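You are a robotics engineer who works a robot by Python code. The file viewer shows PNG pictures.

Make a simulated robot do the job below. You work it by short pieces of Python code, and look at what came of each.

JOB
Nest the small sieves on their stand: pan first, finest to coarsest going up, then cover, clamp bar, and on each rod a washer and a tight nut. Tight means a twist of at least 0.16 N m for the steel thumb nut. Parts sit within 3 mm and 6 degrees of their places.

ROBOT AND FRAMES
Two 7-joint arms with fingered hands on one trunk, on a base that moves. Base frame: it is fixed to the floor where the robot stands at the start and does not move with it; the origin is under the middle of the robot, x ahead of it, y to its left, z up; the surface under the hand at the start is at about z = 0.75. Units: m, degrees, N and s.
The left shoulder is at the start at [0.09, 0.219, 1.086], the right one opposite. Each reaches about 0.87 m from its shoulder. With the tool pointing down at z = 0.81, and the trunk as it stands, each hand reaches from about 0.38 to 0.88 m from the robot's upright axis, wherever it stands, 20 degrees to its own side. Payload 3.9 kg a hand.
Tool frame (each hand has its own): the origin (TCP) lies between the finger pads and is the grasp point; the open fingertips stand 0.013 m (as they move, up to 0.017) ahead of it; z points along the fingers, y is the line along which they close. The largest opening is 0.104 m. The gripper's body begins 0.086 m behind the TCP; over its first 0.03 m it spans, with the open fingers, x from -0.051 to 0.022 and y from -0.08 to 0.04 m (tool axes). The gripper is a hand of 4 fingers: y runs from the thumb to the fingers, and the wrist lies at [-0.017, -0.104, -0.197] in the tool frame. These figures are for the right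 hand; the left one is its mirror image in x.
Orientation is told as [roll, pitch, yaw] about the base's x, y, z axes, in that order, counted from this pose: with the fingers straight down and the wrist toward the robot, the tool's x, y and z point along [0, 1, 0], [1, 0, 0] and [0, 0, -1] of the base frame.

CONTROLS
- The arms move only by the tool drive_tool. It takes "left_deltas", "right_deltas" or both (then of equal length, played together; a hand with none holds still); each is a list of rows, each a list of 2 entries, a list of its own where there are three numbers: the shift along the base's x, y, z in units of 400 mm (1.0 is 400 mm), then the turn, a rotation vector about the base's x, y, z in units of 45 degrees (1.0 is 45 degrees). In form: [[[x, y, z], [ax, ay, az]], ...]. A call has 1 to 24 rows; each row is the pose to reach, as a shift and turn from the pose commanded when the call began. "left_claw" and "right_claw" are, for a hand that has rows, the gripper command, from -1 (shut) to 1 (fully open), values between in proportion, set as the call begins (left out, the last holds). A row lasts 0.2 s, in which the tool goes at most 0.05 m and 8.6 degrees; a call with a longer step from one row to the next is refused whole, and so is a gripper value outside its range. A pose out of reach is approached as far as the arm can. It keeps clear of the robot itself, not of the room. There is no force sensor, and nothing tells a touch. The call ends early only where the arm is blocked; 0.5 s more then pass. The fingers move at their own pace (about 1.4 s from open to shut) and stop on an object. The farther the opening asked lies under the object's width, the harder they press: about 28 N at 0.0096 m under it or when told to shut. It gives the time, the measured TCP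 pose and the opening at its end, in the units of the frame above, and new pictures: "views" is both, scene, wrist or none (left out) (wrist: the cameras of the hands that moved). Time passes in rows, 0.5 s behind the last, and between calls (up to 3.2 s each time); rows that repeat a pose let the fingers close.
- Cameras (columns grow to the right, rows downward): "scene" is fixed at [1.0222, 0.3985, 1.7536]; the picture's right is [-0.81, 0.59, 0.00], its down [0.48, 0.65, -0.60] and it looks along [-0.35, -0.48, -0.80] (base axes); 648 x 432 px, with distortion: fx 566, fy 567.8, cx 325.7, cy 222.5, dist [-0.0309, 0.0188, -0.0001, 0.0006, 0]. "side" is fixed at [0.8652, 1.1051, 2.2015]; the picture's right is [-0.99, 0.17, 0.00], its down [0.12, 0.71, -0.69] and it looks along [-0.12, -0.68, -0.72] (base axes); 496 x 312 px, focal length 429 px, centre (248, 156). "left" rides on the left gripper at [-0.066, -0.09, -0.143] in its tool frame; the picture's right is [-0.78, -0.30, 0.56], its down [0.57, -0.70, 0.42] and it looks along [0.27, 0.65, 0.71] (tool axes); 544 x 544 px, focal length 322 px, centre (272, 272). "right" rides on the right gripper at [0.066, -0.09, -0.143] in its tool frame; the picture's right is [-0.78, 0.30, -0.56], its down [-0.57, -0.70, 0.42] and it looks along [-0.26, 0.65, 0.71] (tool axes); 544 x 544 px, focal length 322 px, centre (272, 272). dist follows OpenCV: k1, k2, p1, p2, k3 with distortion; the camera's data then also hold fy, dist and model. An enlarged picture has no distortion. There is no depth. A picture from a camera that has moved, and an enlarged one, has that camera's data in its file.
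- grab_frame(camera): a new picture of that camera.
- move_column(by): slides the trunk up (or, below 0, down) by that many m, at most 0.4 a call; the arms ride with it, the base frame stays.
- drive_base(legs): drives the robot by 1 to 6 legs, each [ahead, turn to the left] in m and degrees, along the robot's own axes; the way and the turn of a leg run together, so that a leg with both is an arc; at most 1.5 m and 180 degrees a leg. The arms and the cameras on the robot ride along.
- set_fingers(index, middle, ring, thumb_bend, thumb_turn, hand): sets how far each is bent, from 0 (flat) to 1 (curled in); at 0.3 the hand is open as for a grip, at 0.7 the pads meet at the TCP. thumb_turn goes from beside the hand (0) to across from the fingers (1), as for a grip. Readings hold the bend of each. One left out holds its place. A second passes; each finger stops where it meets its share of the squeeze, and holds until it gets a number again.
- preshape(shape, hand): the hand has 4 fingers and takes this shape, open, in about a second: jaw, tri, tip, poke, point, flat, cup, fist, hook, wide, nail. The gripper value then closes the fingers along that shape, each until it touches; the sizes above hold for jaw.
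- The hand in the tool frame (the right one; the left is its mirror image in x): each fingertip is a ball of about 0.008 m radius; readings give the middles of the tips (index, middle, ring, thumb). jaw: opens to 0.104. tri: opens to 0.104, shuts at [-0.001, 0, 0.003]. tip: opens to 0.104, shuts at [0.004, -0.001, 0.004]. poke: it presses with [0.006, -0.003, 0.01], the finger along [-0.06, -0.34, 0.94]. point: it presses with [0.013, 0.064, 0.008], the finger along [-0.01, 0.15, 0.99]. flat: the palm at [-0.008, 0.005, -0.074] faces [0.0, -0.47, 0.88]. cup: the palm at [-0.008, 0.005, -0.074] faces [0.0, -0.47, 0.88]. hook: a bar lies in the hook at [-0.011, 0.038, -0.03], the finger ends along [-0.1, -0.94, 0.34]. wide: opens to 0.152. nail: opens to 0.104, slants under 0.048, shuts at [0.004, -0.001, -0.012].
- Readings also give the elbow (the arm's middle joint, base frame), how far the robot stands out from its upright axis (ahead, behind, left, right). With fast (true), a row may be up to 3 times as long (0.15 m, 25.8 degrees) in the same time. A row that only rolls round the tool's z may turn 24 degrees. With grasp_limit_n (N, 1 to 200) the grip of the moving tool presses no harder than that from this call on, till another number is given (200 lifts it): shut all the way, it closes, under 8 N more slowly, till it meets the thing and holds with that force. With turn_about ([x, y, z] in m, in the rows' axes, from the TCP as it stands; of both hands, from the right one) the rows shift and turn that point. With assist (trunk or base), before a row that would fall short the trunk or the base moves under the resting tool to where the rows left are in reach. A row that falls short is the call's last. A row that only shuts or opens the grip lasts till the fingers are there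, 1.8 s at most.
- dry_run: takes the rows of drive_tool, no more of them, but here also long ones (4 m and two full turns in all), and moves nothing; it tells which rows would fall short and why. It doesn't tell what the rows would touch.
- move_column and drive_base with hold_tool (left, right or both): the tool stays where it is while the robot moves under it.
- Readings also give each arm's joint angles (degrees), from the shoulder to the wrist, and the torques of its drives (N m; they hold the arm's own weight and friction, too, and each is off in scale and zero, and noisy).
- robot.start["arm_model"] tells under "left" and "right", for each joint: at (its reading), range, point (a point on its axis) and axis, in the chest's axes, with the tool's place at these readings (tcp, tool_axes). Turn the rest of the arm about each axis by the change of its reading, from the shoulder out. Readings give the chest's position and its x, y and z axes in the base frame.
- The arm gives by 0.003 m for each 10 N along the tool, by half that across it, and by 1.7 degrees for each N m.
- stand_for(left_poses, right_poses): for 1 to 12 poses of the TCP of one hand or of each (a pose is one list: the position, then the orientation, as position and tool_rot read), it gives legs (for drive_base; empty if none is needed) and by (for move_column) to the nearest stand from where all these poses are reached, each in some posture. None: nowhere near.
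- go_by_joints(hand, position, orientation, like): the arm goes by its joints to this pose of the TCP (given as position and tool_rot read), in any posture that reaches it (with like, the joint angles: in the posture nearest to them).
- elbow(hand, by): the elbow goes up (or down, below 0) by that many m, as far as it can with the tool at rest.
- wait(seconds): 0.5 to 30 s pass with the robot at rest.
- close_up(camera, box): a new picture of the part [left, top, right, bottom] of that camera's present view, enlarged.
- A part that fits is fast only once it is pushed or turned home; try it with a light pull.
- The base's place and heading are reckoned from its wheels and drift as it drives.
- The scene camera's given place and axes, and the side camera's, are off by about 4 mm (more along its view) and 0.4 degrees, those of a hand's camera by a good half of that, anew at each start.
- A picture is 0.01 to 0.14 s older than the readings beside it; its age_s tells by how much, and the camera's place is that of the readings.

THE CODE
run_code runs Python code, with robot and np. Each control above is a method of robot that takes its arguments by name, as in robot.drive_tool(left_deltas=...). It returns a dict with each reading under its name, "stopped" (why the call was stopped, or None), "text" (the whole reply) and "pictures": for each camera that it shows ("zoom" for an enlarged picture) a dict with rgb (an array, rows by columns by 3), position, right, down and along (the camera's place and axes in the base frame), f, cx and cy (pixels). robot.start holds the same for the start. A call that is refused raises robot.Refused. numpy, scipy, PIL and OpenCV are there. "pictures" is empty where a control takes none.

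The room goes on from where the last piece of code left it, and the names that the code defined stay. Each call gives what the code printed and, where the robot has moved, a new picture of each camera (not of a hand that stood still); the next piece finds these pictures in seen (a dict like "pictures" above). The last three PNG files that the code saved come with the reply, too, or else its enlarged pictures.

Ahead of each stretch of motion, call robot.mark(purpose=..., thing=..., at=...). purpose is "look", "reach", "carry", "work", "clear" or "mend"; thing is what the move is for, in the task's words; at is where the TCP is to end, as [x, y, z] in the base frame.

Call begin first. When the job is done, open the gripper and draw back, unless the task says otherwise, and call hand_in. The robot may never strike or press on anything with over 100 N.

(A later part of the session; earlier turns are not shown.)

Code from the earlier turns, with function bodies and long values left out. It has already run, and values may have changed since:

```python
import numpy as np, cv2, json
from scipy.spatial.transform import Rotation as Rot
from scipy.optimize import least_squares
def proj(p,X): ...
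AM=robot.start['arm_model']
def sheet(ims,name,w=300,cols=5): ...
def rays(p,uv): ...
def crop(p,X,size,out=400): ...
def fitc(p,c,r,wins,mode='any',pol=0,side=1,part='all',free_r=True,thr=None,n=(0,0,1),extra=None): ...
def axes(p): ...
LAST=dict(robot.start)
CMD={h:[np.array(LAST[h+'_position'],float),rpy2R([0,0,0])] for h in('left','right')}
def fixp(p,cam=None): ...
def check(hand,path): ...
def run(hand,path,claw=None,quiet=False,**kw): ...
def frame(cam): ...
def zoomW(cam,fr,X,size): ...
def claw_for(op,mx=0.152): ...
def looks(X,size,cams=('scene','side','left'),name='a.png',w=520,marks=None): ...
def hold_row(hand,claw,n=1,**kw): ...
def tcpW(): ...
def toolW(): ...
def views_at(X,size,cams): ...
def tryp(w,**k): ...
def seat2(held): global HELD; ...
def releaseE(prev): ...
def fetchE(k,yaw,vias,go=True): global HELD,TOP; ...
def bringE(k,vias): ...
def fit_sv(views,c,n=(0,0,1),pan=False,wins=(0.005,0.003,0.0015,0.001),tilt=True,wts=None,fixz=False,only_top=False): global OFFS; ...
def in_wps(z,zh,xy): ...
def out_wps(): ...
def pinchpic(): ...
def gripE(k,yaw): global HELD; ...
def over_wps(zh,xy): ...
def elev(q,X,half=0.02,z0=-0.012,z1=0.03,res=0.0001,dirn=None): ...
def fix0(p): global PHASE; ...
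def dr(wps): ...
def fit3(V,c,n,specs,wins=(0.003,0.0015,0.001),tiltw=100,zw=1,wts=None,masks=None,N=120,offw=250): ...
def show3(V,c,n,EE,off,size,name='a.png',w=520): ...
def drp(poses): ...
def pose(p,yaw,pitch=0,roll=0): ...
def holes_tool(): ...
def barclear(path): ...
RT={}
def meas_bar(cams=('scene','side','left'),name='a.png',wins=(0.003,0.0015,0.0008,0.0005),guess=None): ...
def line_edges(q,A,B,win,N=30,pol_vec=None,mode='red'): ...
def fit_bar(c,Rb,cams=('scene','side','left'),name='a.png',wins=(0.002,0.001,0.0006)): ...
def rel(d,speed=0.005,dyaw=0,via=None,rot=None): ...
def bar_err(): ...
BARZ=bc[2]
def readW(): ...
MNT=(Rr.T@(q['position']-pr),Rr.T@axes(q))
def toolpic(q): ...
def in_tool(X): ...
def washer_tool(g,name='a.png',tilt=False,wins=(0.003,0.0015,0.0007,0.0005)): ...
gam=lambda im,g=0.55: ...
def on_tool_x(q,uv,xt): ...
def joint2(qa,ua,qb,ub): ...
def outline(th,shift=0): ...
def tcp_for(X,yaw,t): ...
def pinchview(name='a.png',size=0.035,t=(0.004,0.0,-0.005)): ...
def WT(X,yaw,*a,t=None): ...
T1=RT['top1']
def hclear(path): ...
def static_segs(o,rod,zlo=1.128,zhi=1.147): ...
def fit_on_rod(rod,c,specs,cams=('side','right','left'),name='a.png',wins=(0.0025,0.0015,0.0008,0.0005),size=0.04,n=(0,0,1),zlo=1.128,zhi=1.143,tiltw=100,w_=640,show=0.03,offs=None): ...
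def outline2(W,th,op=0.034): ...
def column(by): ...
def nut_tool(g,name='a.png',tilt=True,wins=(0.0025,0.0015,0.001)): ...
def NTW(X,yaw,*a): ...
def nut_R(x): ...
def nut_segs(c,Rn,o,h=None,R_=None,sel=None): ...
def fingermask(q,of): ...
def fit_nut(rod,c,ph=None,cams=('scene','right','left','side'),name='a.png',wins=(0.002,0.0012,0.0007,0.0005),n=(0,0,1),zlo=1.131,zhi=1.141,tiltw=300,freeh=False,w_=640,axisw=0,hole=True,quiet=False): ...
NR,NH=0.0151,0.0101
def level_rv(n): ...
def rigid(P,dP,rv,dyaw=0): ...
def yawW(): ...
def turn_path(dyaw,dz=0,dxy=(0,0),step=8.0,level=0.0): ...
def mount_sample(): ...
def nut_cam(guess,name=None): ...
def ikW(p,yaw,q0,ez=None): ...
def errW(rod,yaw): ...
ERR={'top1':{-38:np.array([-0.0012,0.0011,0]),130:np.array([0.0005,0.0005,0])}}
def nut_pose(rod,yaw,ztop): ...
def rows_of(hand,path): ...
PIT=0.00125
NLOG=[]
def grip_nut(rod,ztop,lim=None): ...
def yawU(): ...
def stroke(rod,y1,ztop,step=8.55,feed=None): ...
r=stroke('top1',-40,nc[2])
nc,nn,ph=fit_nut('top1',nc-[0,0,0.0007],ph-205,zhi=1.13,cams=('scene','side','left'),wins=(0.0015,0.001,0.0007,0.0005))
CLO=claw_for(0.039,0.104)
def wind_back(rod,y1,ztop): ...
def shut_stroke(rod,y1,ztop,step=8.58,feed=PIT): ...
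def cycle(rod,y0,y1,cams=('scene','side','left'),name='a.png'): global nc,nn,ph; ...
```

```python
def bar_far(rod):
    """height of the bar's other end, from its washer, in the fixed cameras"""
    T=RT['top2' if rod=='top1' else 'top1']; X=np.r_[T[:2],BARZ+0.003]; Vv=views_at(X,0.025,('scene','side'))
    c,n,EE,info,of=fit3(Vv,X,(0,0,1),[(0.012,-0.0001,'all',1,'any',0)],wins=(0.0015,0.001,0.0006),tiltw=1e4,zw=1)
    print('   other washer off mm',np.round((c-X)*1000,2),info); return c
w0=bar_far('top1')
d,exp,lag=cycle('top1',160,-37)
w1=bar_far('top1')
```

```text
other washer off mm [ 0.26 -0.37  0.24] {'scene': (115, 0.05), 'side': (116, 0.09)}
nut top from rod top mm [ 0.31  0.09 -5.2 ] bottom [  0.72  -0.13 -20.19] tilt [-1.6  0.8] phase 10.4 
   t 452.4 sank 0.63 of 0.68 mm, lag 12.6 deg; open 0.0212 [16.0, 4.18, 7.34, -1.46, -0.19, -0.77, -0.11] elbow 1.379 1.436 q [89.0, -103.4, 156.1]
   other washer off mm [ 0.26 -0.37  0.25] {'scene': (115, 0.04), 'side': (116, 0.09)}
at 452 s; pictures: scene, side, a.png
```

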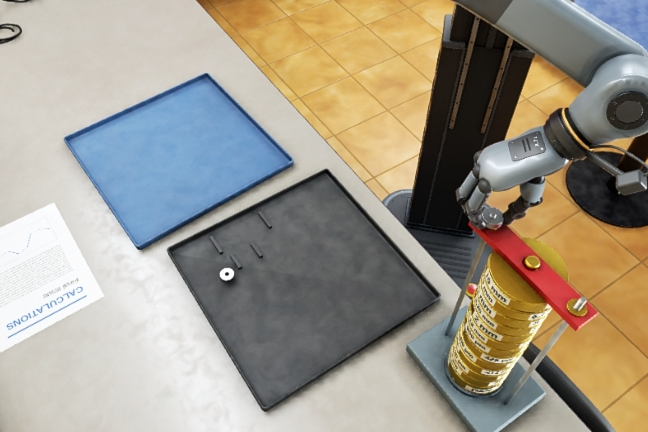

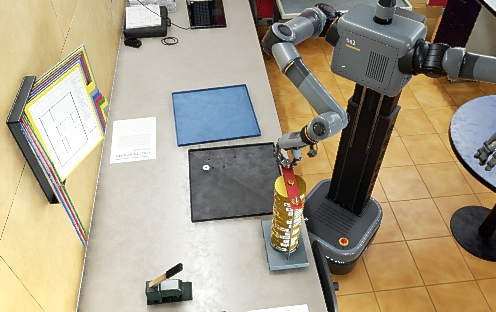

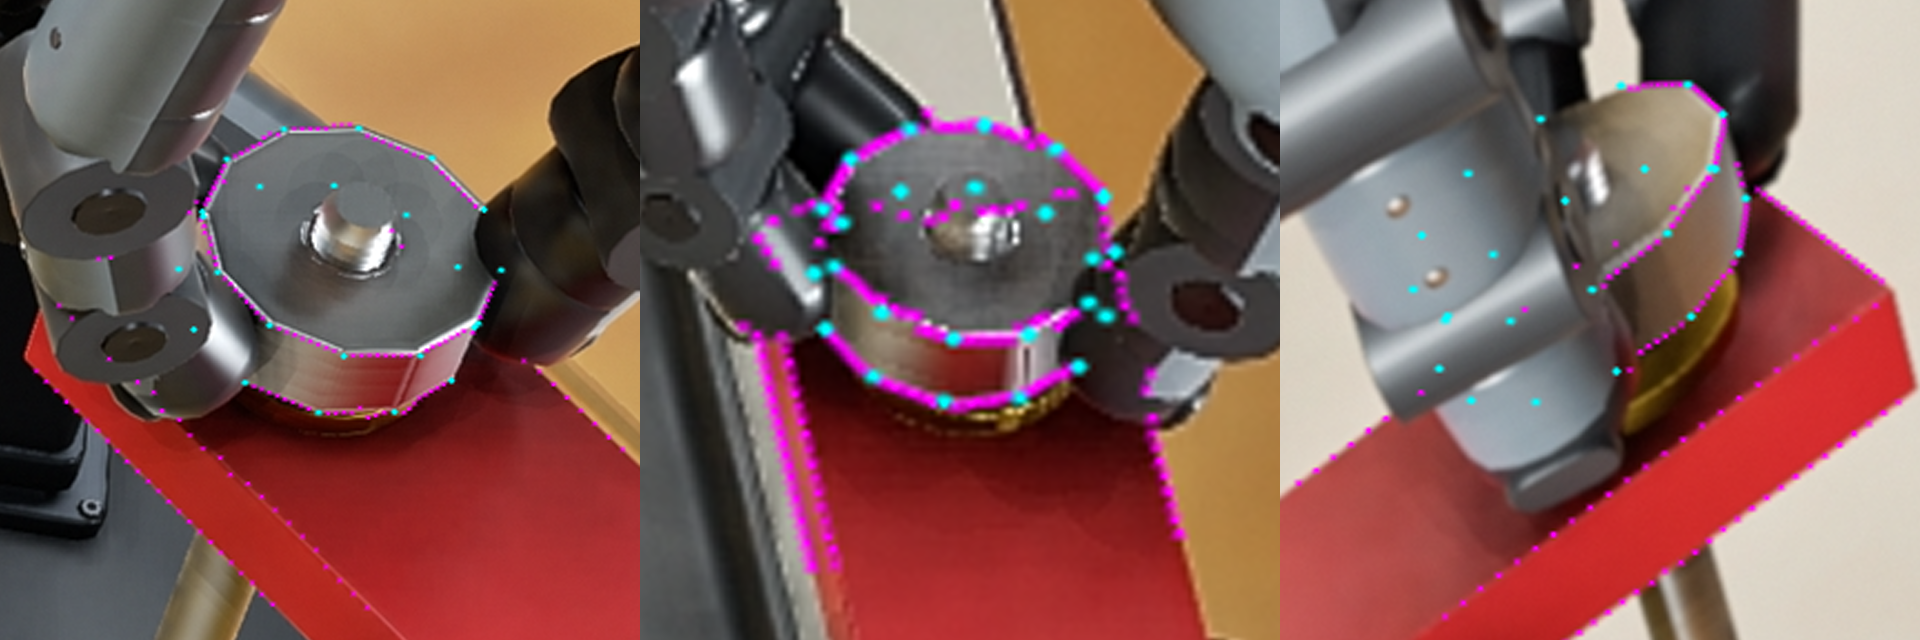

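```python
def nut_phase_cam(guess,name=None):
    fr=frame('right'); q=dict(zoomW('right',fr,guess,0.03)); A0=axes(fixp(fr)); q['position']=tcpW()+toolW()@MNT[0]; Rfix=toolW()@MNT[1]@A0.T
    for k in('right','down','along'): q[k]=Rfix@q[k]
    c,rs,E,m=fitc(q,guess,0.0147,(0.004,0.002,0.001),pol=0,side=1,free_r=False,extra=[(0.0047,0,-1)])
    ok=fingermask(q,np.zeros(3)); best=None; o=q['position']
    for a0 in(0,10,20):
        x=np.r_[c[:2],np.radians(a0)/60]; F=lambda x,sel=None:nut_segs(np.r_[x[:2],c[2]],Rot.from_euler('z',x[2]*60).as_matrix(),o,sel=sel)
        for w in(0.0012,0.0008,0.0005):
            S,sel=F(x); keep=[j for j,(A,B) in enumerate(S) if ok(A) and ok(B)]; sel=[sel[j] for j in keep]; E=[line_edges(q,*S[j],w,N=8) for j in keep]; D=[rays(q,e) if len(e) else None for e in E]
            def f(x):
                r=[]
                for (A,B),d in zip(F(x,sel)[0],D):
                    if d is None: continue
                    m=np.cross(d,B-A); m/=np.linalg.norm(m,axis=1)[:,None]; rr=m@(o-A)*1000; r+=[rr*0.3,rr-np.median(rr)]
                return np.concatenate(r)
            s=least_squares(f,x,x_scale=0.001,loss='cauchy',f_scale=0.05); x=s.x
        sc=np.sum(np.abs(s.fun)<0.04)
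        if best is None or sc>best[0]: best=(sc,x.copy(),E)
    sc,x,E=best; ph_=np.degrees(x[2]*60)%30
    if name:
        im=q['rgb'].copy()
        for u in proj(q,np.r_[x[:2],c[2]]+np.array([[NR*np.cos(a),NR*np.sin(a),-0.0005] for a in np.radians(ph_+np.arange(12)*30)])): cv2.circle(im,(int(u[0]*16),int(u[1]*16)),20,(0,255,255),-1,cv2.LINE_AA,4)
        return ph_,crop(dict(q,rgb=im),c,0.03,480)
    return ph_,None
def part(rod,y1,zt,shut=False,step=8.58):
    y0=yawU(); N=int(np.ceil((y0-y1)/step))
    path=[tuple(CMD['right'])]*shut+[nut_pose(rod,y0+(y1-y0)*k/N,zt-PIT*(y0-y1)/360*k/N-0.0005) for k in range(1,N+1)]
    c=check('right',path); assert c.startswith('every'),c
    return run('right',path,claw=-1 if shut else None,quiet=True)
def parts(rod,ys,first_shut=True,maxlag=12):
    global nc,nn,ph
    ims=[]; pc,im=nut_phase_cam(nc,True); ims.append(im); print('start phase',round(pc,1),'fixed cams',round(ph,1))
    for i,y in enumerate(ys):
        y0=yawU(); z0=nc[2]; r=part(rod,y,z0,shut=first_shut and i==0)
        g=np.r_[RT[rod][:2],z0-PIT*(y0-y)/360*0.7]; p2,im=nut_phase_cam(g,True); ims.append(im); lag=(p2-(pc-(y0-y))+8)%30-8; pc=p2
        nc,nn,ph=fit_nut(rod,g,p2,zhi=1.13,cams=('scene','side','left'),wins=(0.001,0.0007,0.0005),quiet=True,name=None,tiltw=3000)
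        print('   yaw',y,'read',r['right_tool_rot'],'hand-cam phase %.1f lag %.1f'%(p2,lag),'sank %.2f'%((z0-nc[2])*1000),r['right_joint torques'],r['right_opening']); NLOG.append((rod,y,r['right_joint angles'],r['right_joint torques'],lag))
        if lag>maxlag: break
    sheet(ims,'a.png',480,4); return lag
r0=wind_back('top1',160,nc[2]); print(r0['right_joint torques']); NLOG.append(('open1',160,r0['right_joint angles'],r0['right_joint torques'],0))
lag=parts('top1',(94,28,-37))
w1=bar_far('top1')
```

```text
[18.77, 4.31, 9.09, 0.51, -0.09, 0.2, 0.01]
start phase 9.4 fixed cams 10.4
nut top from rod top mm [ 0.17  0.02 -5.53] bottom [  0.17   0.02 -20.53] tilt [-0.  0.] phase 13.6 
   yaw 94 read [0.1, -0.3, 93.3] hand-cam phase 14.1 lag 10.7 sank 0.33 [14.51, 3.82, 9.5, -0.71, -0.71, 0.46, 0.11] 0.0207
nut top from rod top mm [ 0.13 -0.15 -5.67] bottom [  0.14  -0.15 -20.67] tilt [-0.  0.] phase 6.6 
   yaw 28 read [0.0, -0.2, 27.4] hand-cam phase 7.6 lag -0.5 sank 0.14 [14.36, 3.48, 8.8, -0.3, -0.87, -0.3, -0.04] 0.0206
nut top from rod top mm [ 0.35  0.06 -5.81] bottom [  0.35   0.06 -20.81] tilt [-0.  0.] phase 3.5 
   yaw -37 read [-0.2, -0.2, -37.7] hand-cam phase 3.9 lag 1.3 sank 0.14 [16.12, 4.87, 7.41, -1.27, -0.43, -0.63, -0.05] 0.0216
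   other washer off mm [ 0.27 -0.38  0.18] {'scene': (116, 0.04), 'side': (117, 0.08)}
at 463 s; pictures: scene, side, a.png
```

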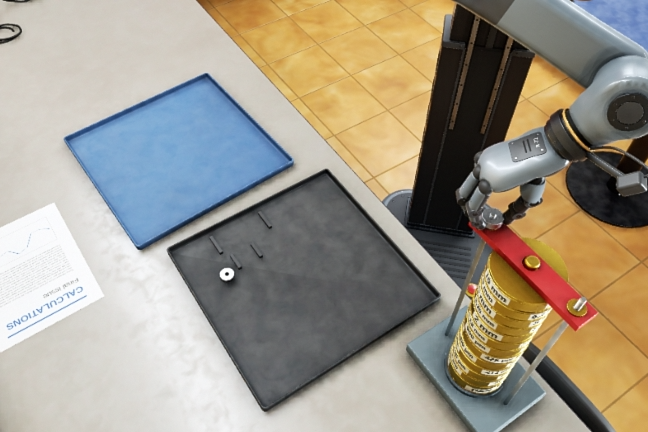

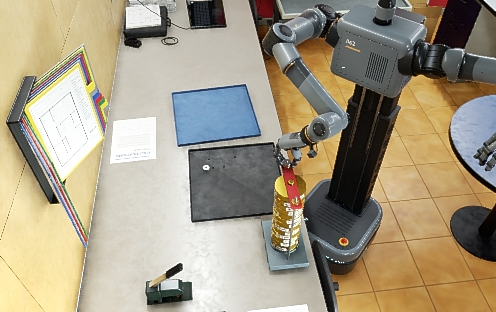

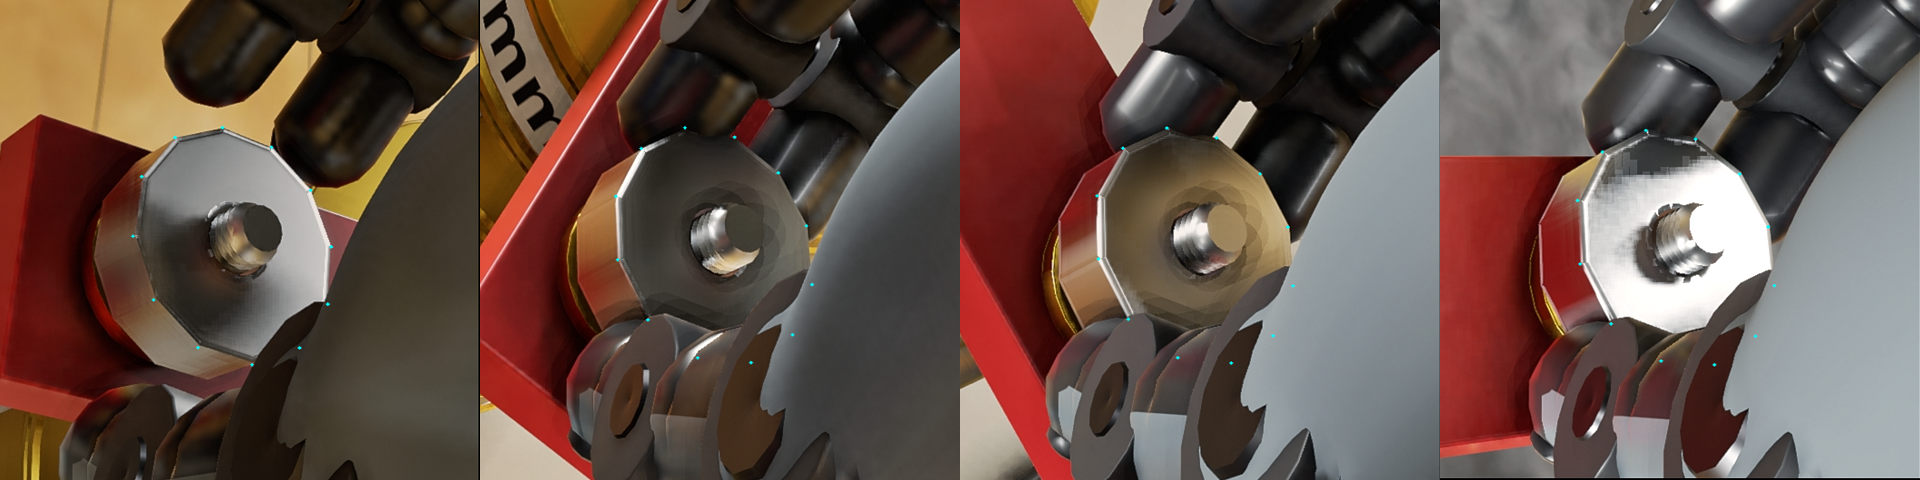

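```python
r0=wind_back('top1',160,nc[2]); print(r0['right_joint torques']); NLOG.append(('open1',160,r0['right_joint angles'],r0['right_joint torques'],0))
r=hold_row('right',-1,n=2,quiet=True); print(r['right_opening'],r['right_joint torques'])
lag=parts('top1',(126,94,61,28,-5,-37),first_shut=False,maxlag=7)
w1=bar_far('top1')
```

```text
[18.79, 4.51, 8.84, -0.15, -0.09, 0.2, 0.06]
0.0221 [17.77, 5.36, 9.22, -0.44, -0.12, 0.09, -0.03]
start phase 4.4 fixed cams 3.5
nut top from rod top mm [ 0.25  0.06 -5.94] bottom [  0.26   0.06 -20.94] tilt [-0. -0.] phase 11.0 
   yaw 126 read [0.1, -0.2, 125.6] hand-cam phase 10.8 lag 10.3 sank 0.13 [16.85, 6.49, 9.25, -1.85, -1.0, 0.6, 0.01] 0.0201
   other washer off mm [ 0.26 -0.38  0.17] {'scene': (114, 0.04), 'side': (118, 0.09)}
at 470 s; pictures: scene, right, side, a.png
```

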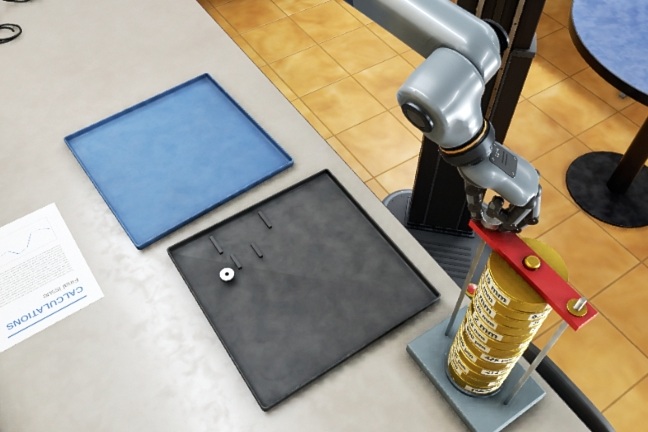

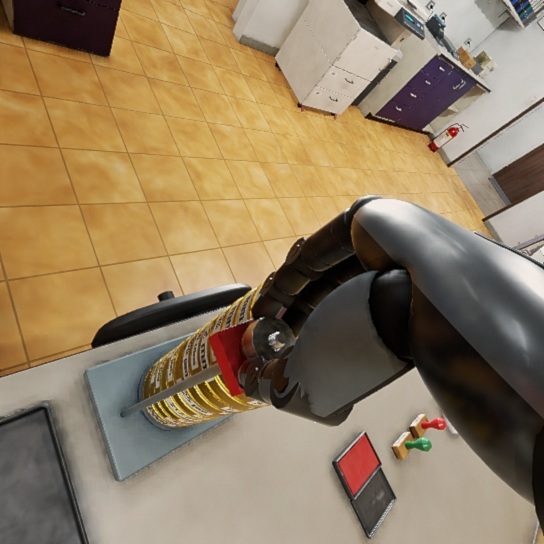

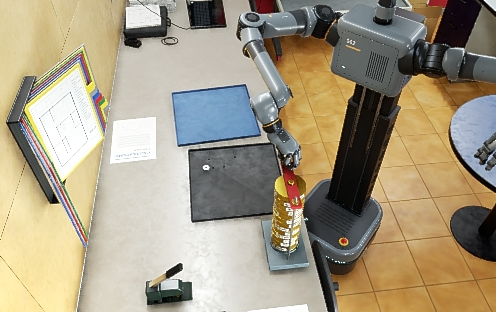

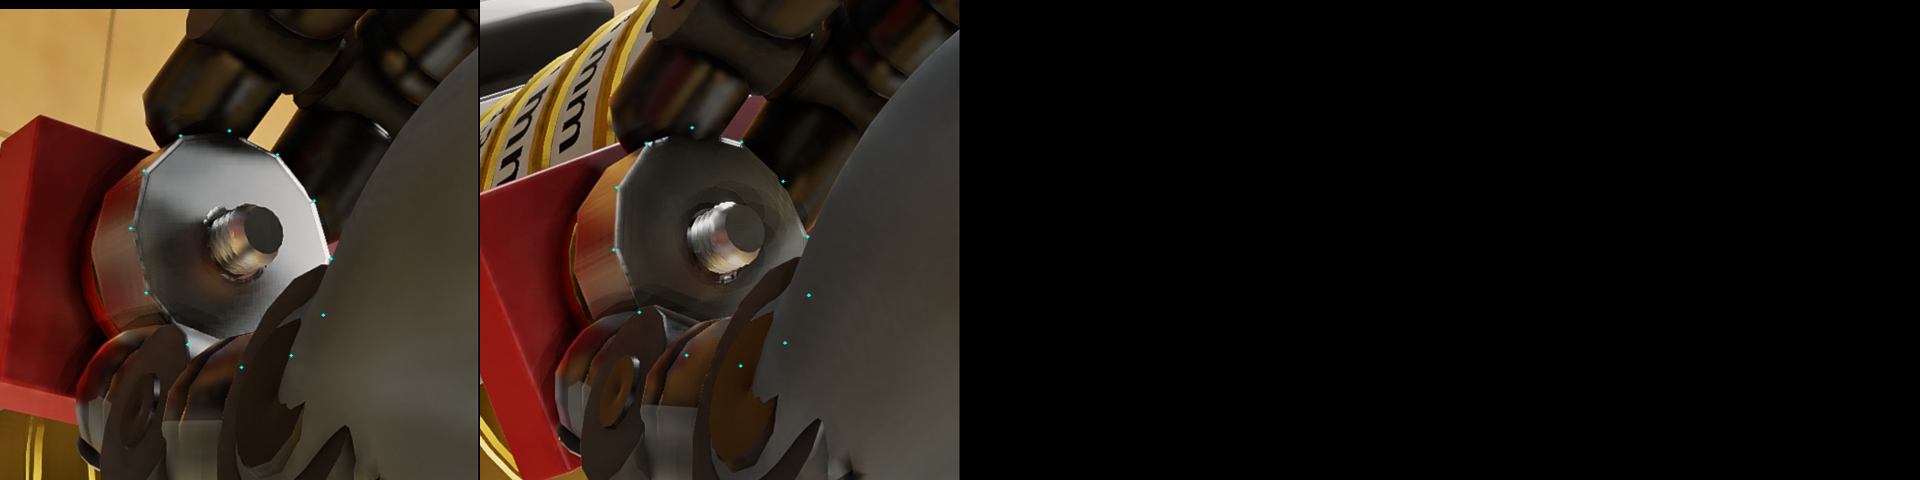

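```python
lag=parts('top1',(100,74,48,22,-4,-30),first_shut=False,maxlag=9)
w1=bar_far('top1')
```

```text
start phase 10.8 fixed cams 11.0
nut top from rod top mm [ 0.09 -0.01 -5.91] bottom [  0.1   -0.01 -20.91] tilt [-0.  0.] phase 22.3 
   yaw 100 read [-0.2, -0.4, 99.9] hand-cam phase 22.0 lag 7.2 sank -0.03 [14.4, 6.64, 7.8, -2.93, -0.89, -0.26, -0.03] 0.0177
nut top from rod top mm [ 0.23  0.24 -6.12] bottom [  0.23   0.24 -21.12] tilt [-0.  0.] phase 4.4 
   yaw 74 read [0.3, -0.6, 74.2] hand-cam phase 2.9 lag 6.8 sank 0.21 [13.8, 6.18, 7.9, -2.48, -0.85, -0.74, 0.03] 0.019
nut top from rod top mm [ 0.11  0.18 -5.92] bottom [  0.11   0.18 -20.92] tilt [-0. -0.] phase 14.4 
   yaw 48 read [0.0, -0.5, 48.6] hand-cam phase 15.6 lag 8.7 sank -0.20 [13.55, 6.96, 6.51, -2.02, -0.35, -1.65, 0.08] 0.019
nut top from rod top mm [ 0.05 -0.19 -6.24] bottom [  0.05  -0.19 -21.24] tilt [-0. -0.] phase 6.3 
   yaw 22 read [0.2, -0.3, 22.1] hand-cam phase 6.4 lag 16.8 sank 0.32 [13.03, 6.3, 6.0, -0.04, 0.4, -1.86, -0.17] 0.019
   other washer off mm [ 0.28 -0.38  0.2 ] {'scene': (116, 0.04), 'side': (120, 0.08)}
at 475 s; pictures: scene, right, left, side, a.png
```

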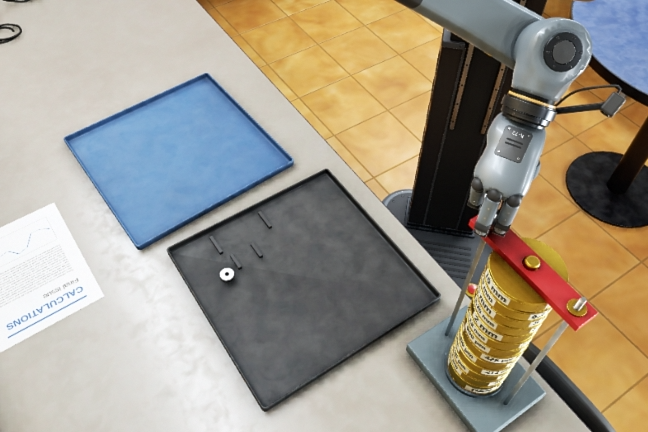

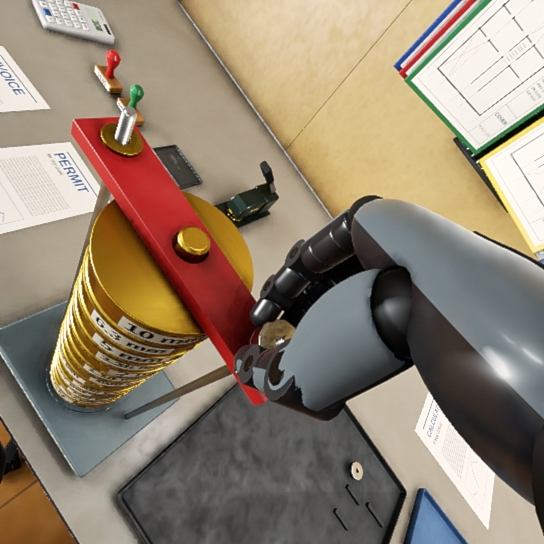

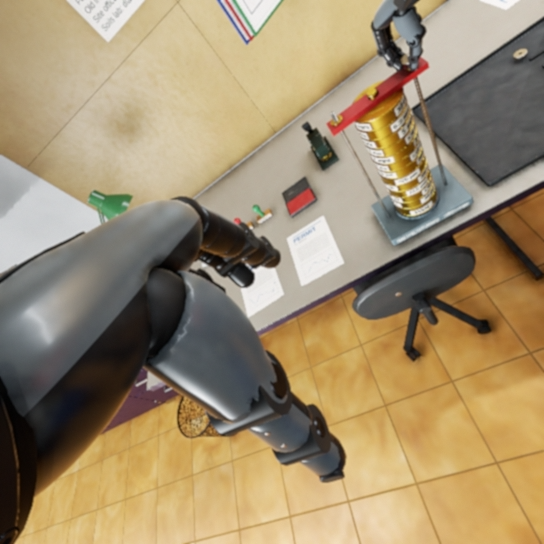

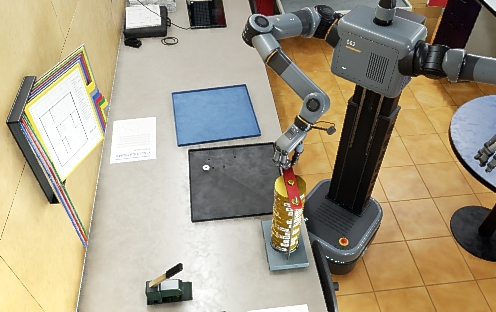

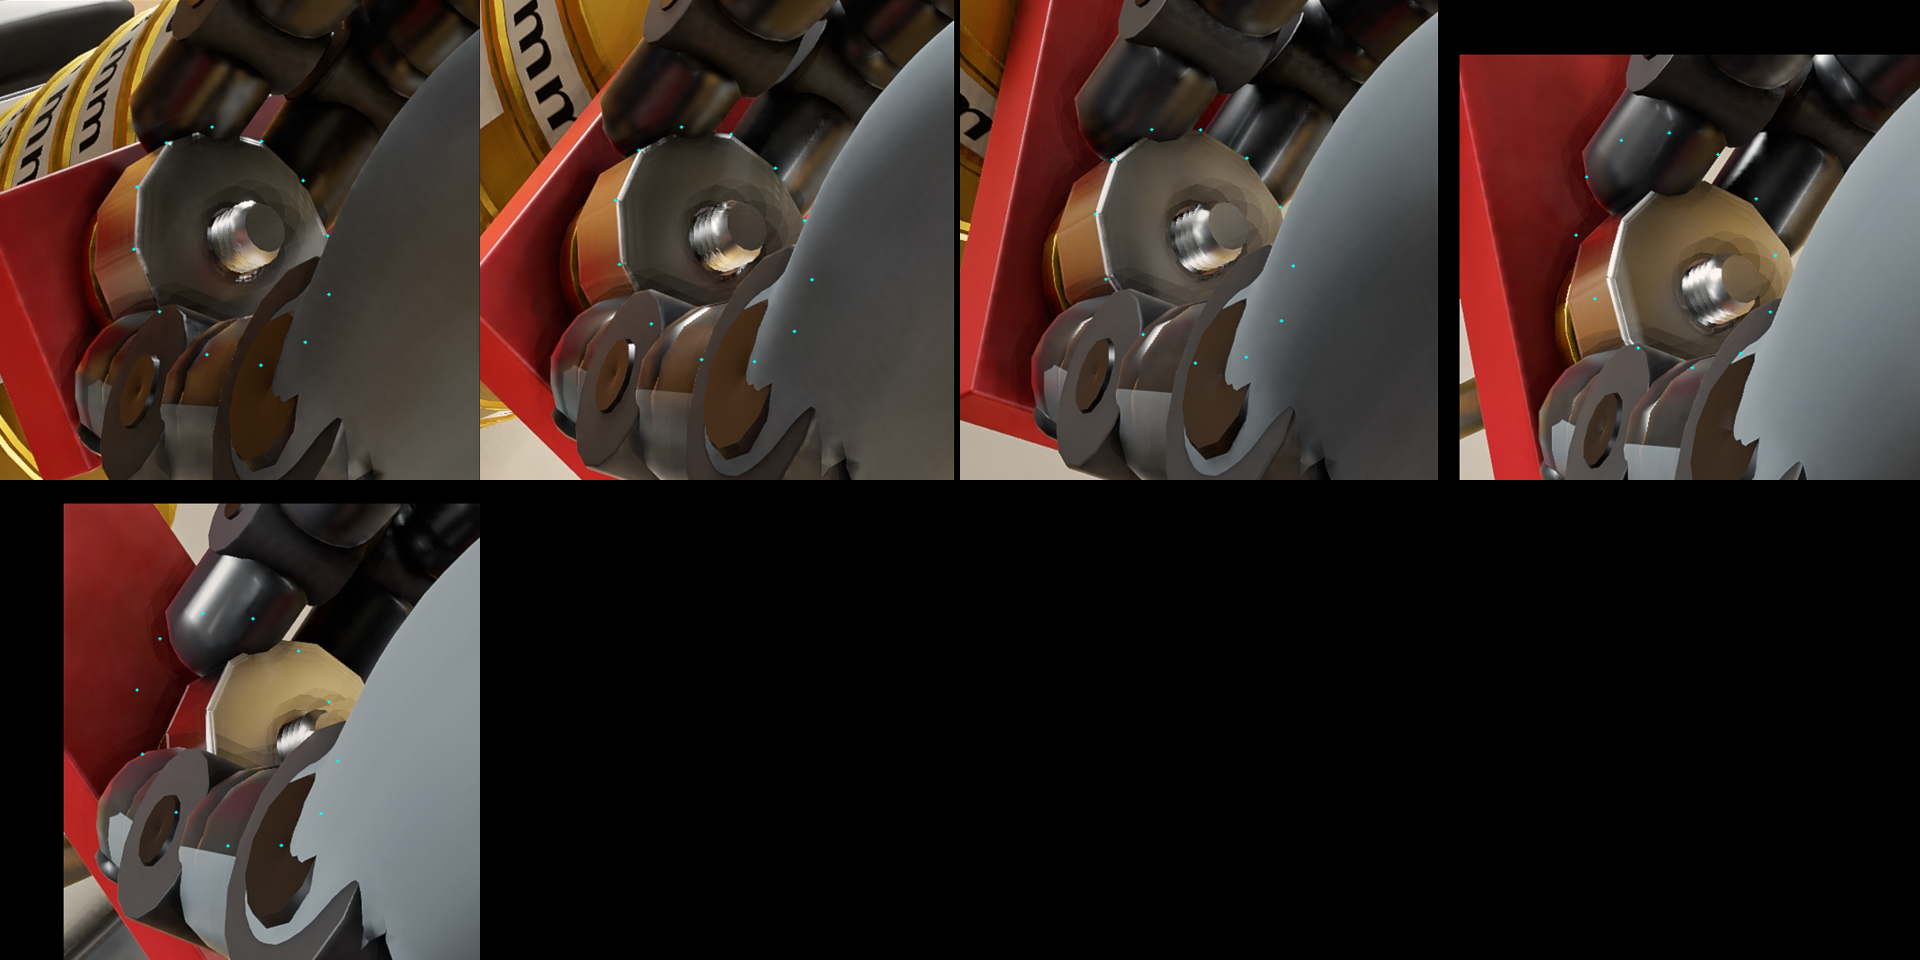

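```python
def wrist_moment(q,tau):
    m=AM['right']; T=np.eye(3); A=[]
    for i in range(7):
        a=np.array(m['axis'][i]); a=a/np.linalg.norm(a); A.append(T@a); T=T@Rot.from_rotvec(a*np.radians(q[i]-m['at'][i])).as_matrix()
    Rt=T@np.array(m['tool_axes']).T; At=np.array([Rt.T@a for a in A[4:]])
    return np.linalg.solve(At,np.array(tau[4:]))
FREE=[([39.0,73.4,-66.1,53.5,141.8,-45.6,-79.4],[11.59,13.28,6.64,-1.45,-0.02,0.18,-0.05]),([38.3,73.8,-64.8,55.3,140.1,-44.9,-77.9],[11.92,13.31,7.09,-1.49,0.05,-0.02,-0.04]),
([64.5,44.0,-52.1,74.0,-77.1,72.1,126.9],[17.73,5.39,9.42,2.43,1.43,-0.37,0.03]),([118.3,19.4,-116.8,85.6,109.0,-86.9,154.9],[16.51,7.9,5.24,-4.59,-1.06,-0.61,-0.02]),
([81.1,40.0,-69.1,73.8,124.4,-80.9,-76.2],[18.79,4.42,8.86,0.31,-0.07,0.11,0.07]),([47.9,62.8,-48.9,131.1,42.7,-87.3,73.4],[12.72,4.31,8.86,1.95,-1.37,0.28,-0.01]),
([84.2,46.2,-89.4,112.4,49.8,-82.4,108.4],[14.62,3.39,8.71,1.03,-0.98,-0.11,-0.05]),([88.2,15.3,-87.4,65.3,55.7,-74.7,93.6],[18.61,5.18,7.89,-0.66,-1.48,0.05,0.07])]
rW=np.array([0.017,0.104,0.197])
for q,t in FREE: M=wrist_moment(q,t); print('free',np.round(M,2),round(M@rW/0.197,2))
for rod,y,q,t,lag in NLOG: M=wrist_moment(q,t); print(rod,y,np.round(M,2),'twist',round(M@rW/0.197,2),'lag',round(lag,1),q[4:])
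print(LAST['right_fingertips'],LAST['right_bend'],LAST['right_position'],CMD['right'][0],LAST['left_position'],LAST['chest position'])
V=looks(T1+[0,0,-0.005],0.04,('scene','side','right','left'),w=640)
```

```text
free [-0.05 -0.17  0.06] -0.03
free [-0.1   0.01 -0.06] -0.06
free [-1.42  0.5  -0.34] -0.2
free [-1.    0.55 -0.44] -0.24
free [ 0.05 -0.06  0.13] 0.11
free [-1.39 -0.1   0.07] -0.11
free [-0.97  0.13 -0.16] -0.18
free [-1.55  0.16 -0.03] -0.08
open1 160 [ 0.03 -0.17  0.14] twist 0.05 lag 0 [124.7, -76.2, -72.4]
top1 94 [-1.09 -0.79  0.74] twist 0.22 lag 10.7 [79.5, -33.2, 28.0]
top1 28 [-0.93 -0.03 -0.03] twist -0.12 lag -0.5 [54.4, -77.5, 108.7]
top1 -37 [-0.76  0.09 -0.13] twist -0.15 lag 1.3 [89.9, -103.3, 155.6]
open1 160 [ 0.04 -0.14  0.18] twist 0.11 lag 0 [125.5, -76.1, -72.3]
top1 126 [ 0.26 -1.16  0.88] twist 0.3 lag 10.3 [116.1, -48.1, -33.9]
top1 100 [-0.15 -1.32  0.96] twist 0.25 lag 7.2 [89.0, -32.4, 14.5]
top1 74 [-0.8  -0.99  0.78] twist 0.19 lag 6.8 [58.0, -42.2, 62.1]
top1 48 [-0.47 -1.26  1.05] twist 0.34 lag 8.7 [50.3, -61.7, 91.0]
top1 22 [-0.34 -1.6   1.  ] twist 0.12 lag 16.8 [56.6, -80.4, 113.3]
[[0.0086, 0.0118, 0.0025], [-0.0109, 0.0195, 0.004], [-0.0296, -0.0042, -0.0643], [0.0049, -0.0163, 0.0018]] [0.69, 0.62, 1.0, 0.62, 0.99] [0.566, 0.1598, 1.1429] [0.5674 0.1545 1.1426] [0.0721, 0.4437, 1.3777] [0.1209, -0.2123, 1.3617]
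at 475 s; pictures: a.png
```

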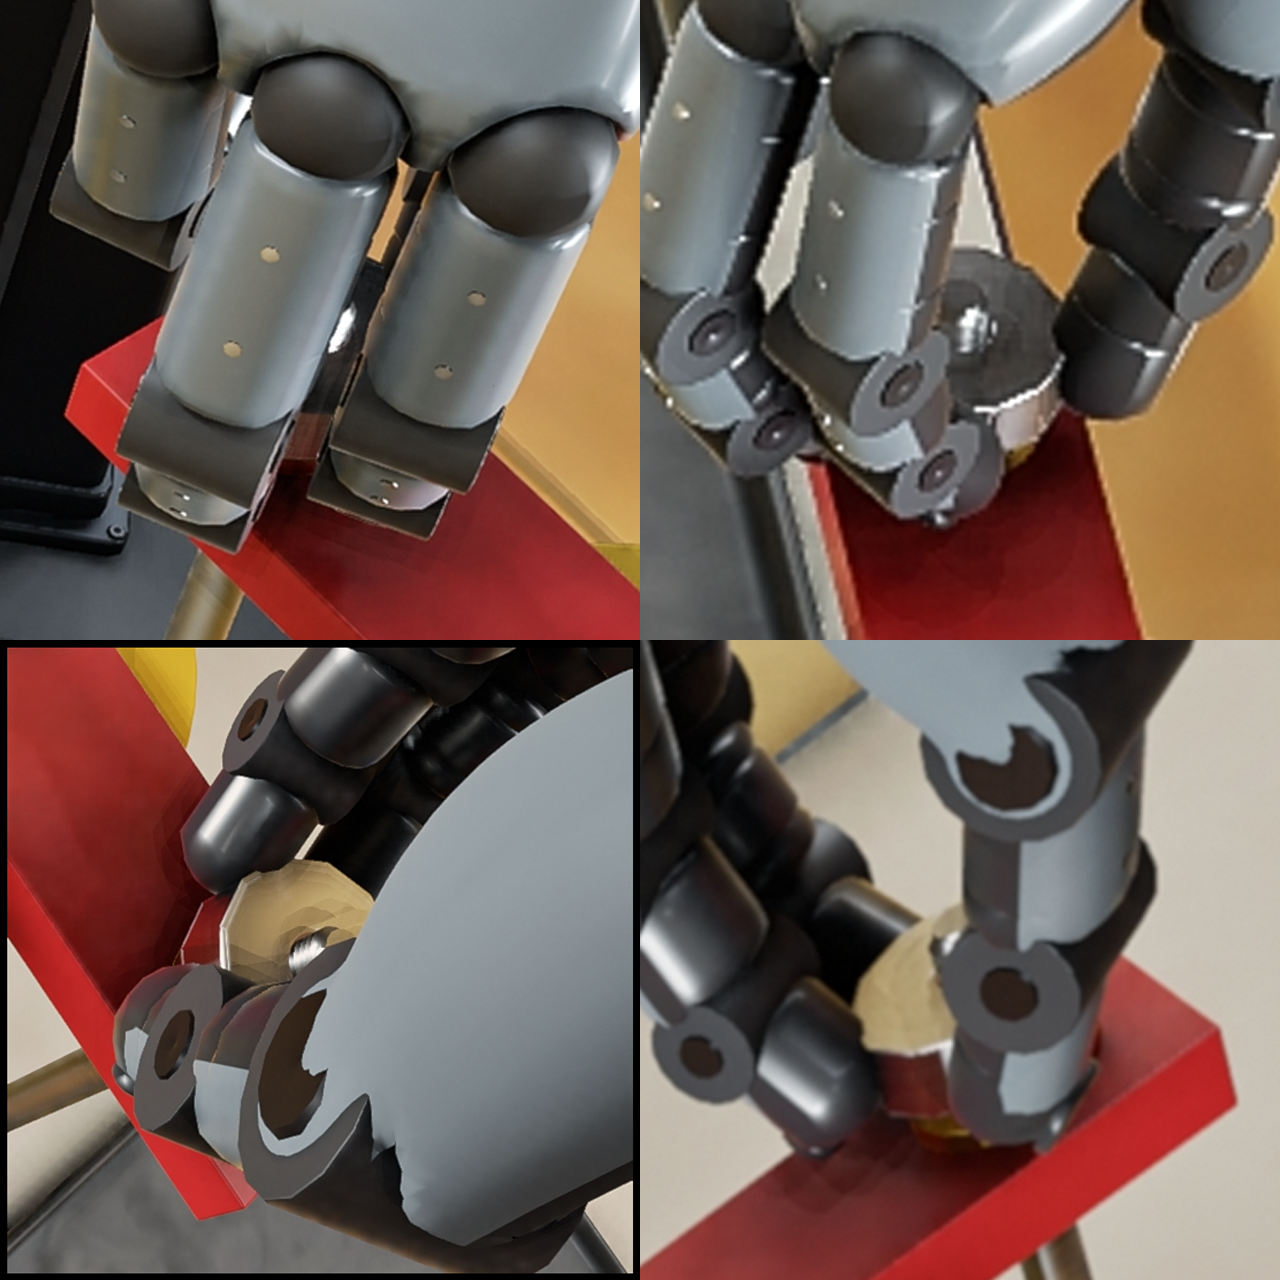

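```python
def twist(r=None):
    r=r or LAST; M=wrist_moment(r['right_joint angles'],r['right_joint torques']); return round(float(M@rW/0.197),2),np.round(M,2)
r=hold_row('right',CLO,n=1,quiet=True); print('open',r['right_opening'],twist(),r['right_position'],CMD['right'][0])
nc,nn,ph=fit_nut('top1',np.r_[T1[:2],T1[2]-0.0061],ph,zhi=1.13,cams=('scene','side','left'),wins=(0.001,0.0007,0.0005),name='a.png',tiltw=3000)
cs_=nut_cam(nc,'b.png')
```

```text
open 0.0402 (-0.25, array([-1.39,  0.34, -0.31])) [0.5656, 0.1535, 1.1423] [0.5674 0.1545 1.1426]
nut top from rod top mm [ 0.25  0.1  -6.17] bottom [  0.25   0.09 -21.17] tilt [-0.  0.] phase 6.9 
     {'scene': (40, 0.17, 9, 0.24, [-0.0, -0.0, 0.0]), 'side': (70, 0.26, 118, 0.29, [0.0, -0.0, 0.0]), 'left': (69, 0.1, 103, 0.17, [-1.3, -0.4, 0.3])}
nut seen in tool mm [-1.6  3.5 -1.3] true minus commanded [-2.9 -0.1  0. ] 0.27
at 477 s; pictures: scene, right, left, side, a.png, b.png
```

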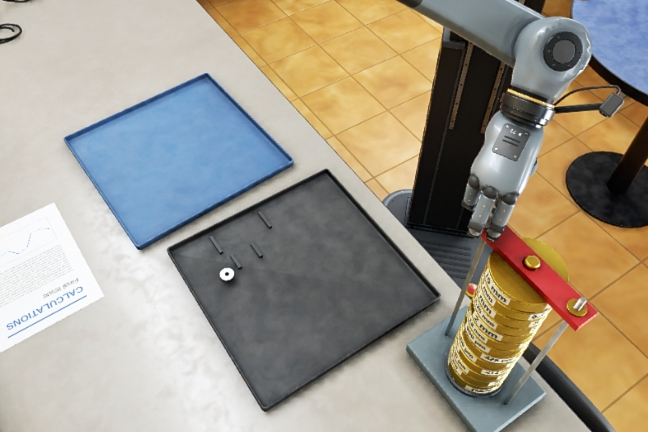

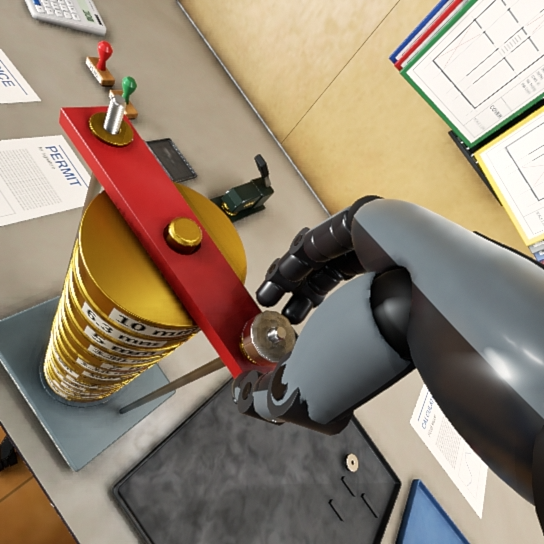

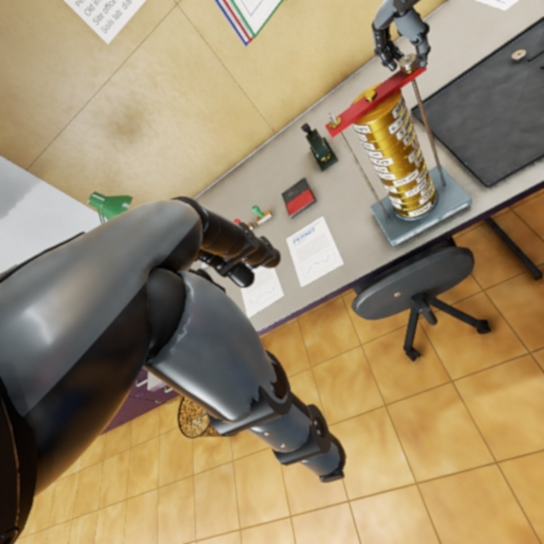

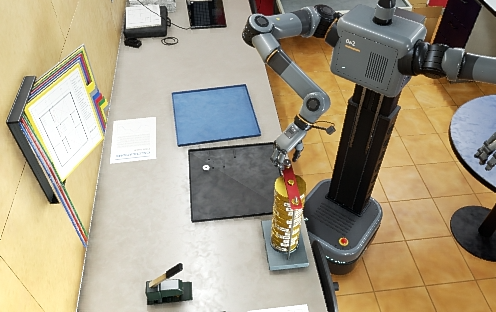

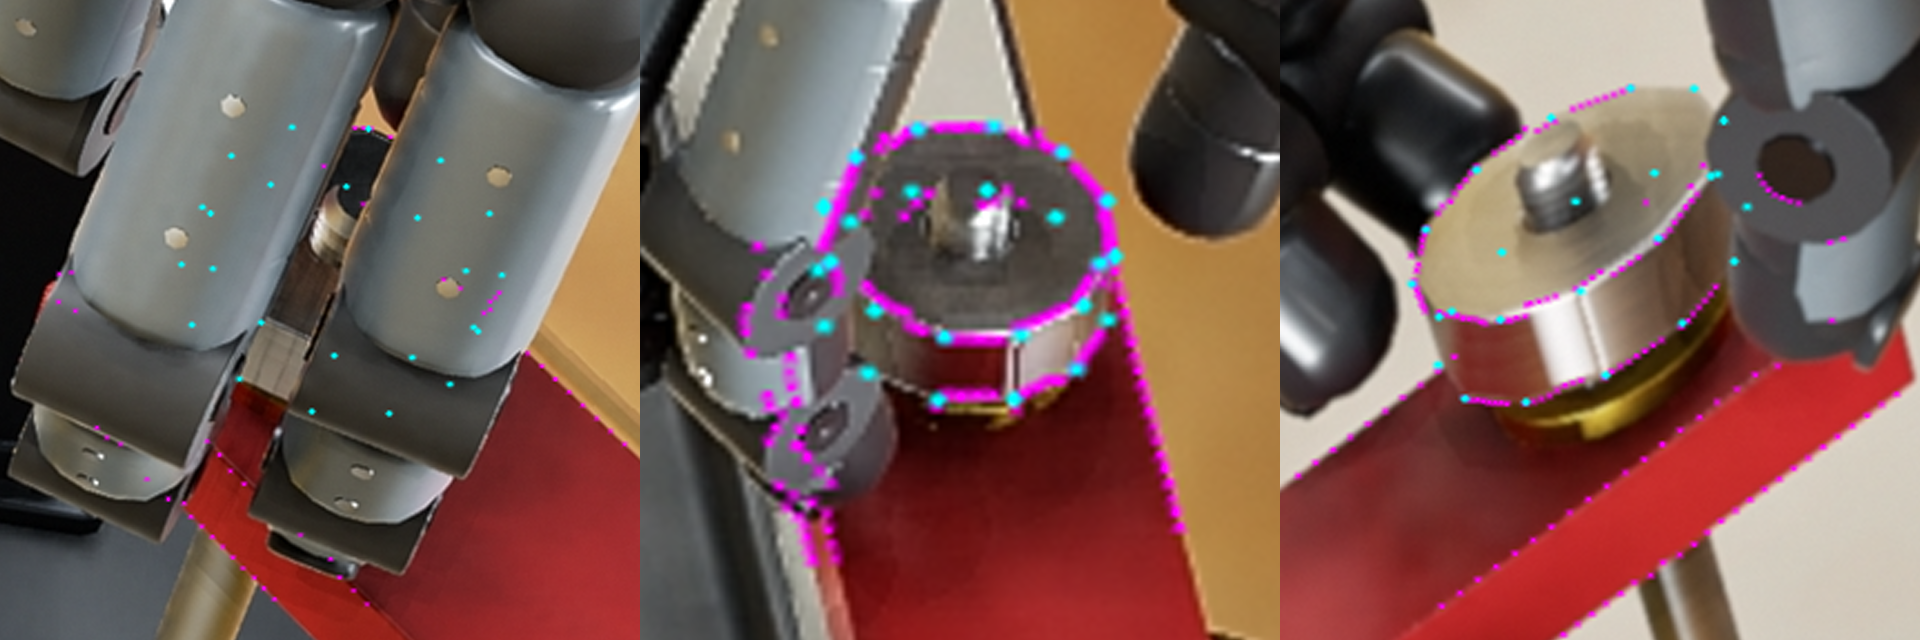

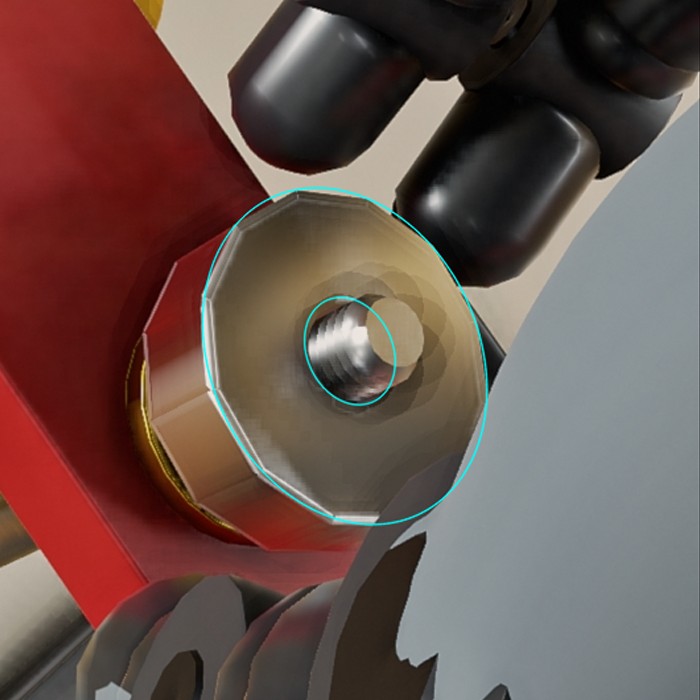

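```python
ERR['top1']={-38:np.array([-0.0008,0.0008,0]),22:np.array([-0.0022,0.0002,0]),165:np.array([0.0,-0.0013,0])}
zt=nc[2]+0.0003
r=run('right',[nut_pose('top1',22,zt)]*4,claw=-1,grasp_limit_n=200,quiet=True); print('shut',r['right_opening'],twist(),r['right_fingertips'])
def tighten(rod,ys,zt,cams=('scene','side','left')):
    global nc,nn,ph
    ims=[]
    for y in ys:
        y0=yawU(); p0=ph; N=int(np.ceil((y0-y)/6)); r=run('right',[nut_pose(rod,y0+(y-y0)*k/N,zt) for k in range(1,N+1)],quiet=True)
        nc,nn,ph=fit_nut(rod,nc,None,zhi=1.13,cams=cams,wins=(0.001,0.0007,0.0005),quiet=True,name=None,tiltw=3000)
        d=(p0-ph+5)%30-5; tw=twist(); pr,Rr=readW(); ims.append(crop(zoomW('right',frame('right'),nc,0.035),nc,0.035,480))
        print('   hand turned %.0f, nut turned %.1f; twist'%(y0-y,d),tw,'off',np.round((np.array(r['right_position'])-CMD['right'][0])*1000,1),r['right_opening'],r['right_fingertips'][3])
        if d<0.3*(y0-y) or np.linalg.norm(tw[1][1])>1.6: break
    sheet(ims,'a.png',480,4)
tighten('top1',(10,-2,-14,-26,-38),zt)
w1=bar_far('top1')
```

```text
shut 0.0219 (-0.14, array([-1.52,  0.32, -0.18])) [[0.0086, 0.0164, 0.0038], [-0.0113, 0.0158, 0.0031], [-0.0303, -0.0066, -0.0572], [-0.0004, -0.0193, 0.0016]]
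nut top from rod top mm [ 0.09  0.01 -6.27] bottom [  0.09   0.01 -21.27] tilt [-0.  0.] phase 22.8 
   hand turned 12, nut turned 14.0; twist (-0.21, array([-1.41,  0.28, -0.23])) off [-0.5 -1.8 -0.7] 0.019 [-0.001, -0.0203, 0.0028]
nut top from rod top mm [ 0.22  0.04 -6.35] bottom [  0.22   0.04 -21.35] tilt [0. 0.] phase 11.2 
   hand turned 12, nut turned 11.6; twist (-0.19, array([-1.51,  0.38, -0.26])) off [-0.4 -2.1 -0.6] 0.0186 [-0.001, -0.0203, 0.0028]
nut top from rod top mm [ 0.32  0.05 -6.28] bottom [  0.32   0.05 -21.28] tilt [0. 0.] phase 26.8 
   hand turned 12, nut turned 14.4; twist (-0.23, array([-1.93,  1.33, -0.77])) off [-0.4 -2.3 -0.6] 0.0187 [0.0016, -0.0202, 0.0029]
nut top from rod top mm [ 0.29  0.04 -6.39] bottom [  0.29   0.03 -21.39] tilt [-0.  0.] phase 15.9 
   hand turned 12, nut turned 10.9; twist (-0.2, array([-1.75,  1.33, -0.75])) off [-0.4 -2.1 -0.6] 0.0178 [-0.001, -0.0203, 0.0036]
nut top from rod top mm [ 0.15  0.12 -6.35] bottom [  0.16   0.12 -21.35] tilt [-0.  0.] phase 0.8 
   hand turned 12, nut turned 15.1; twist (-0.27, array([-1.57,  1.77, -1.07])) off [-1.5 -0.9 -0.9] 0.0175 [0.0009, -0.0189, 0.0018]
   other washer off mm [ 0.28 -0.38  0.57] {'scene': (116, 0.05), 'side': (116, 0.09)}
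at 483 s; pictures: scene, right, side, a.png
```

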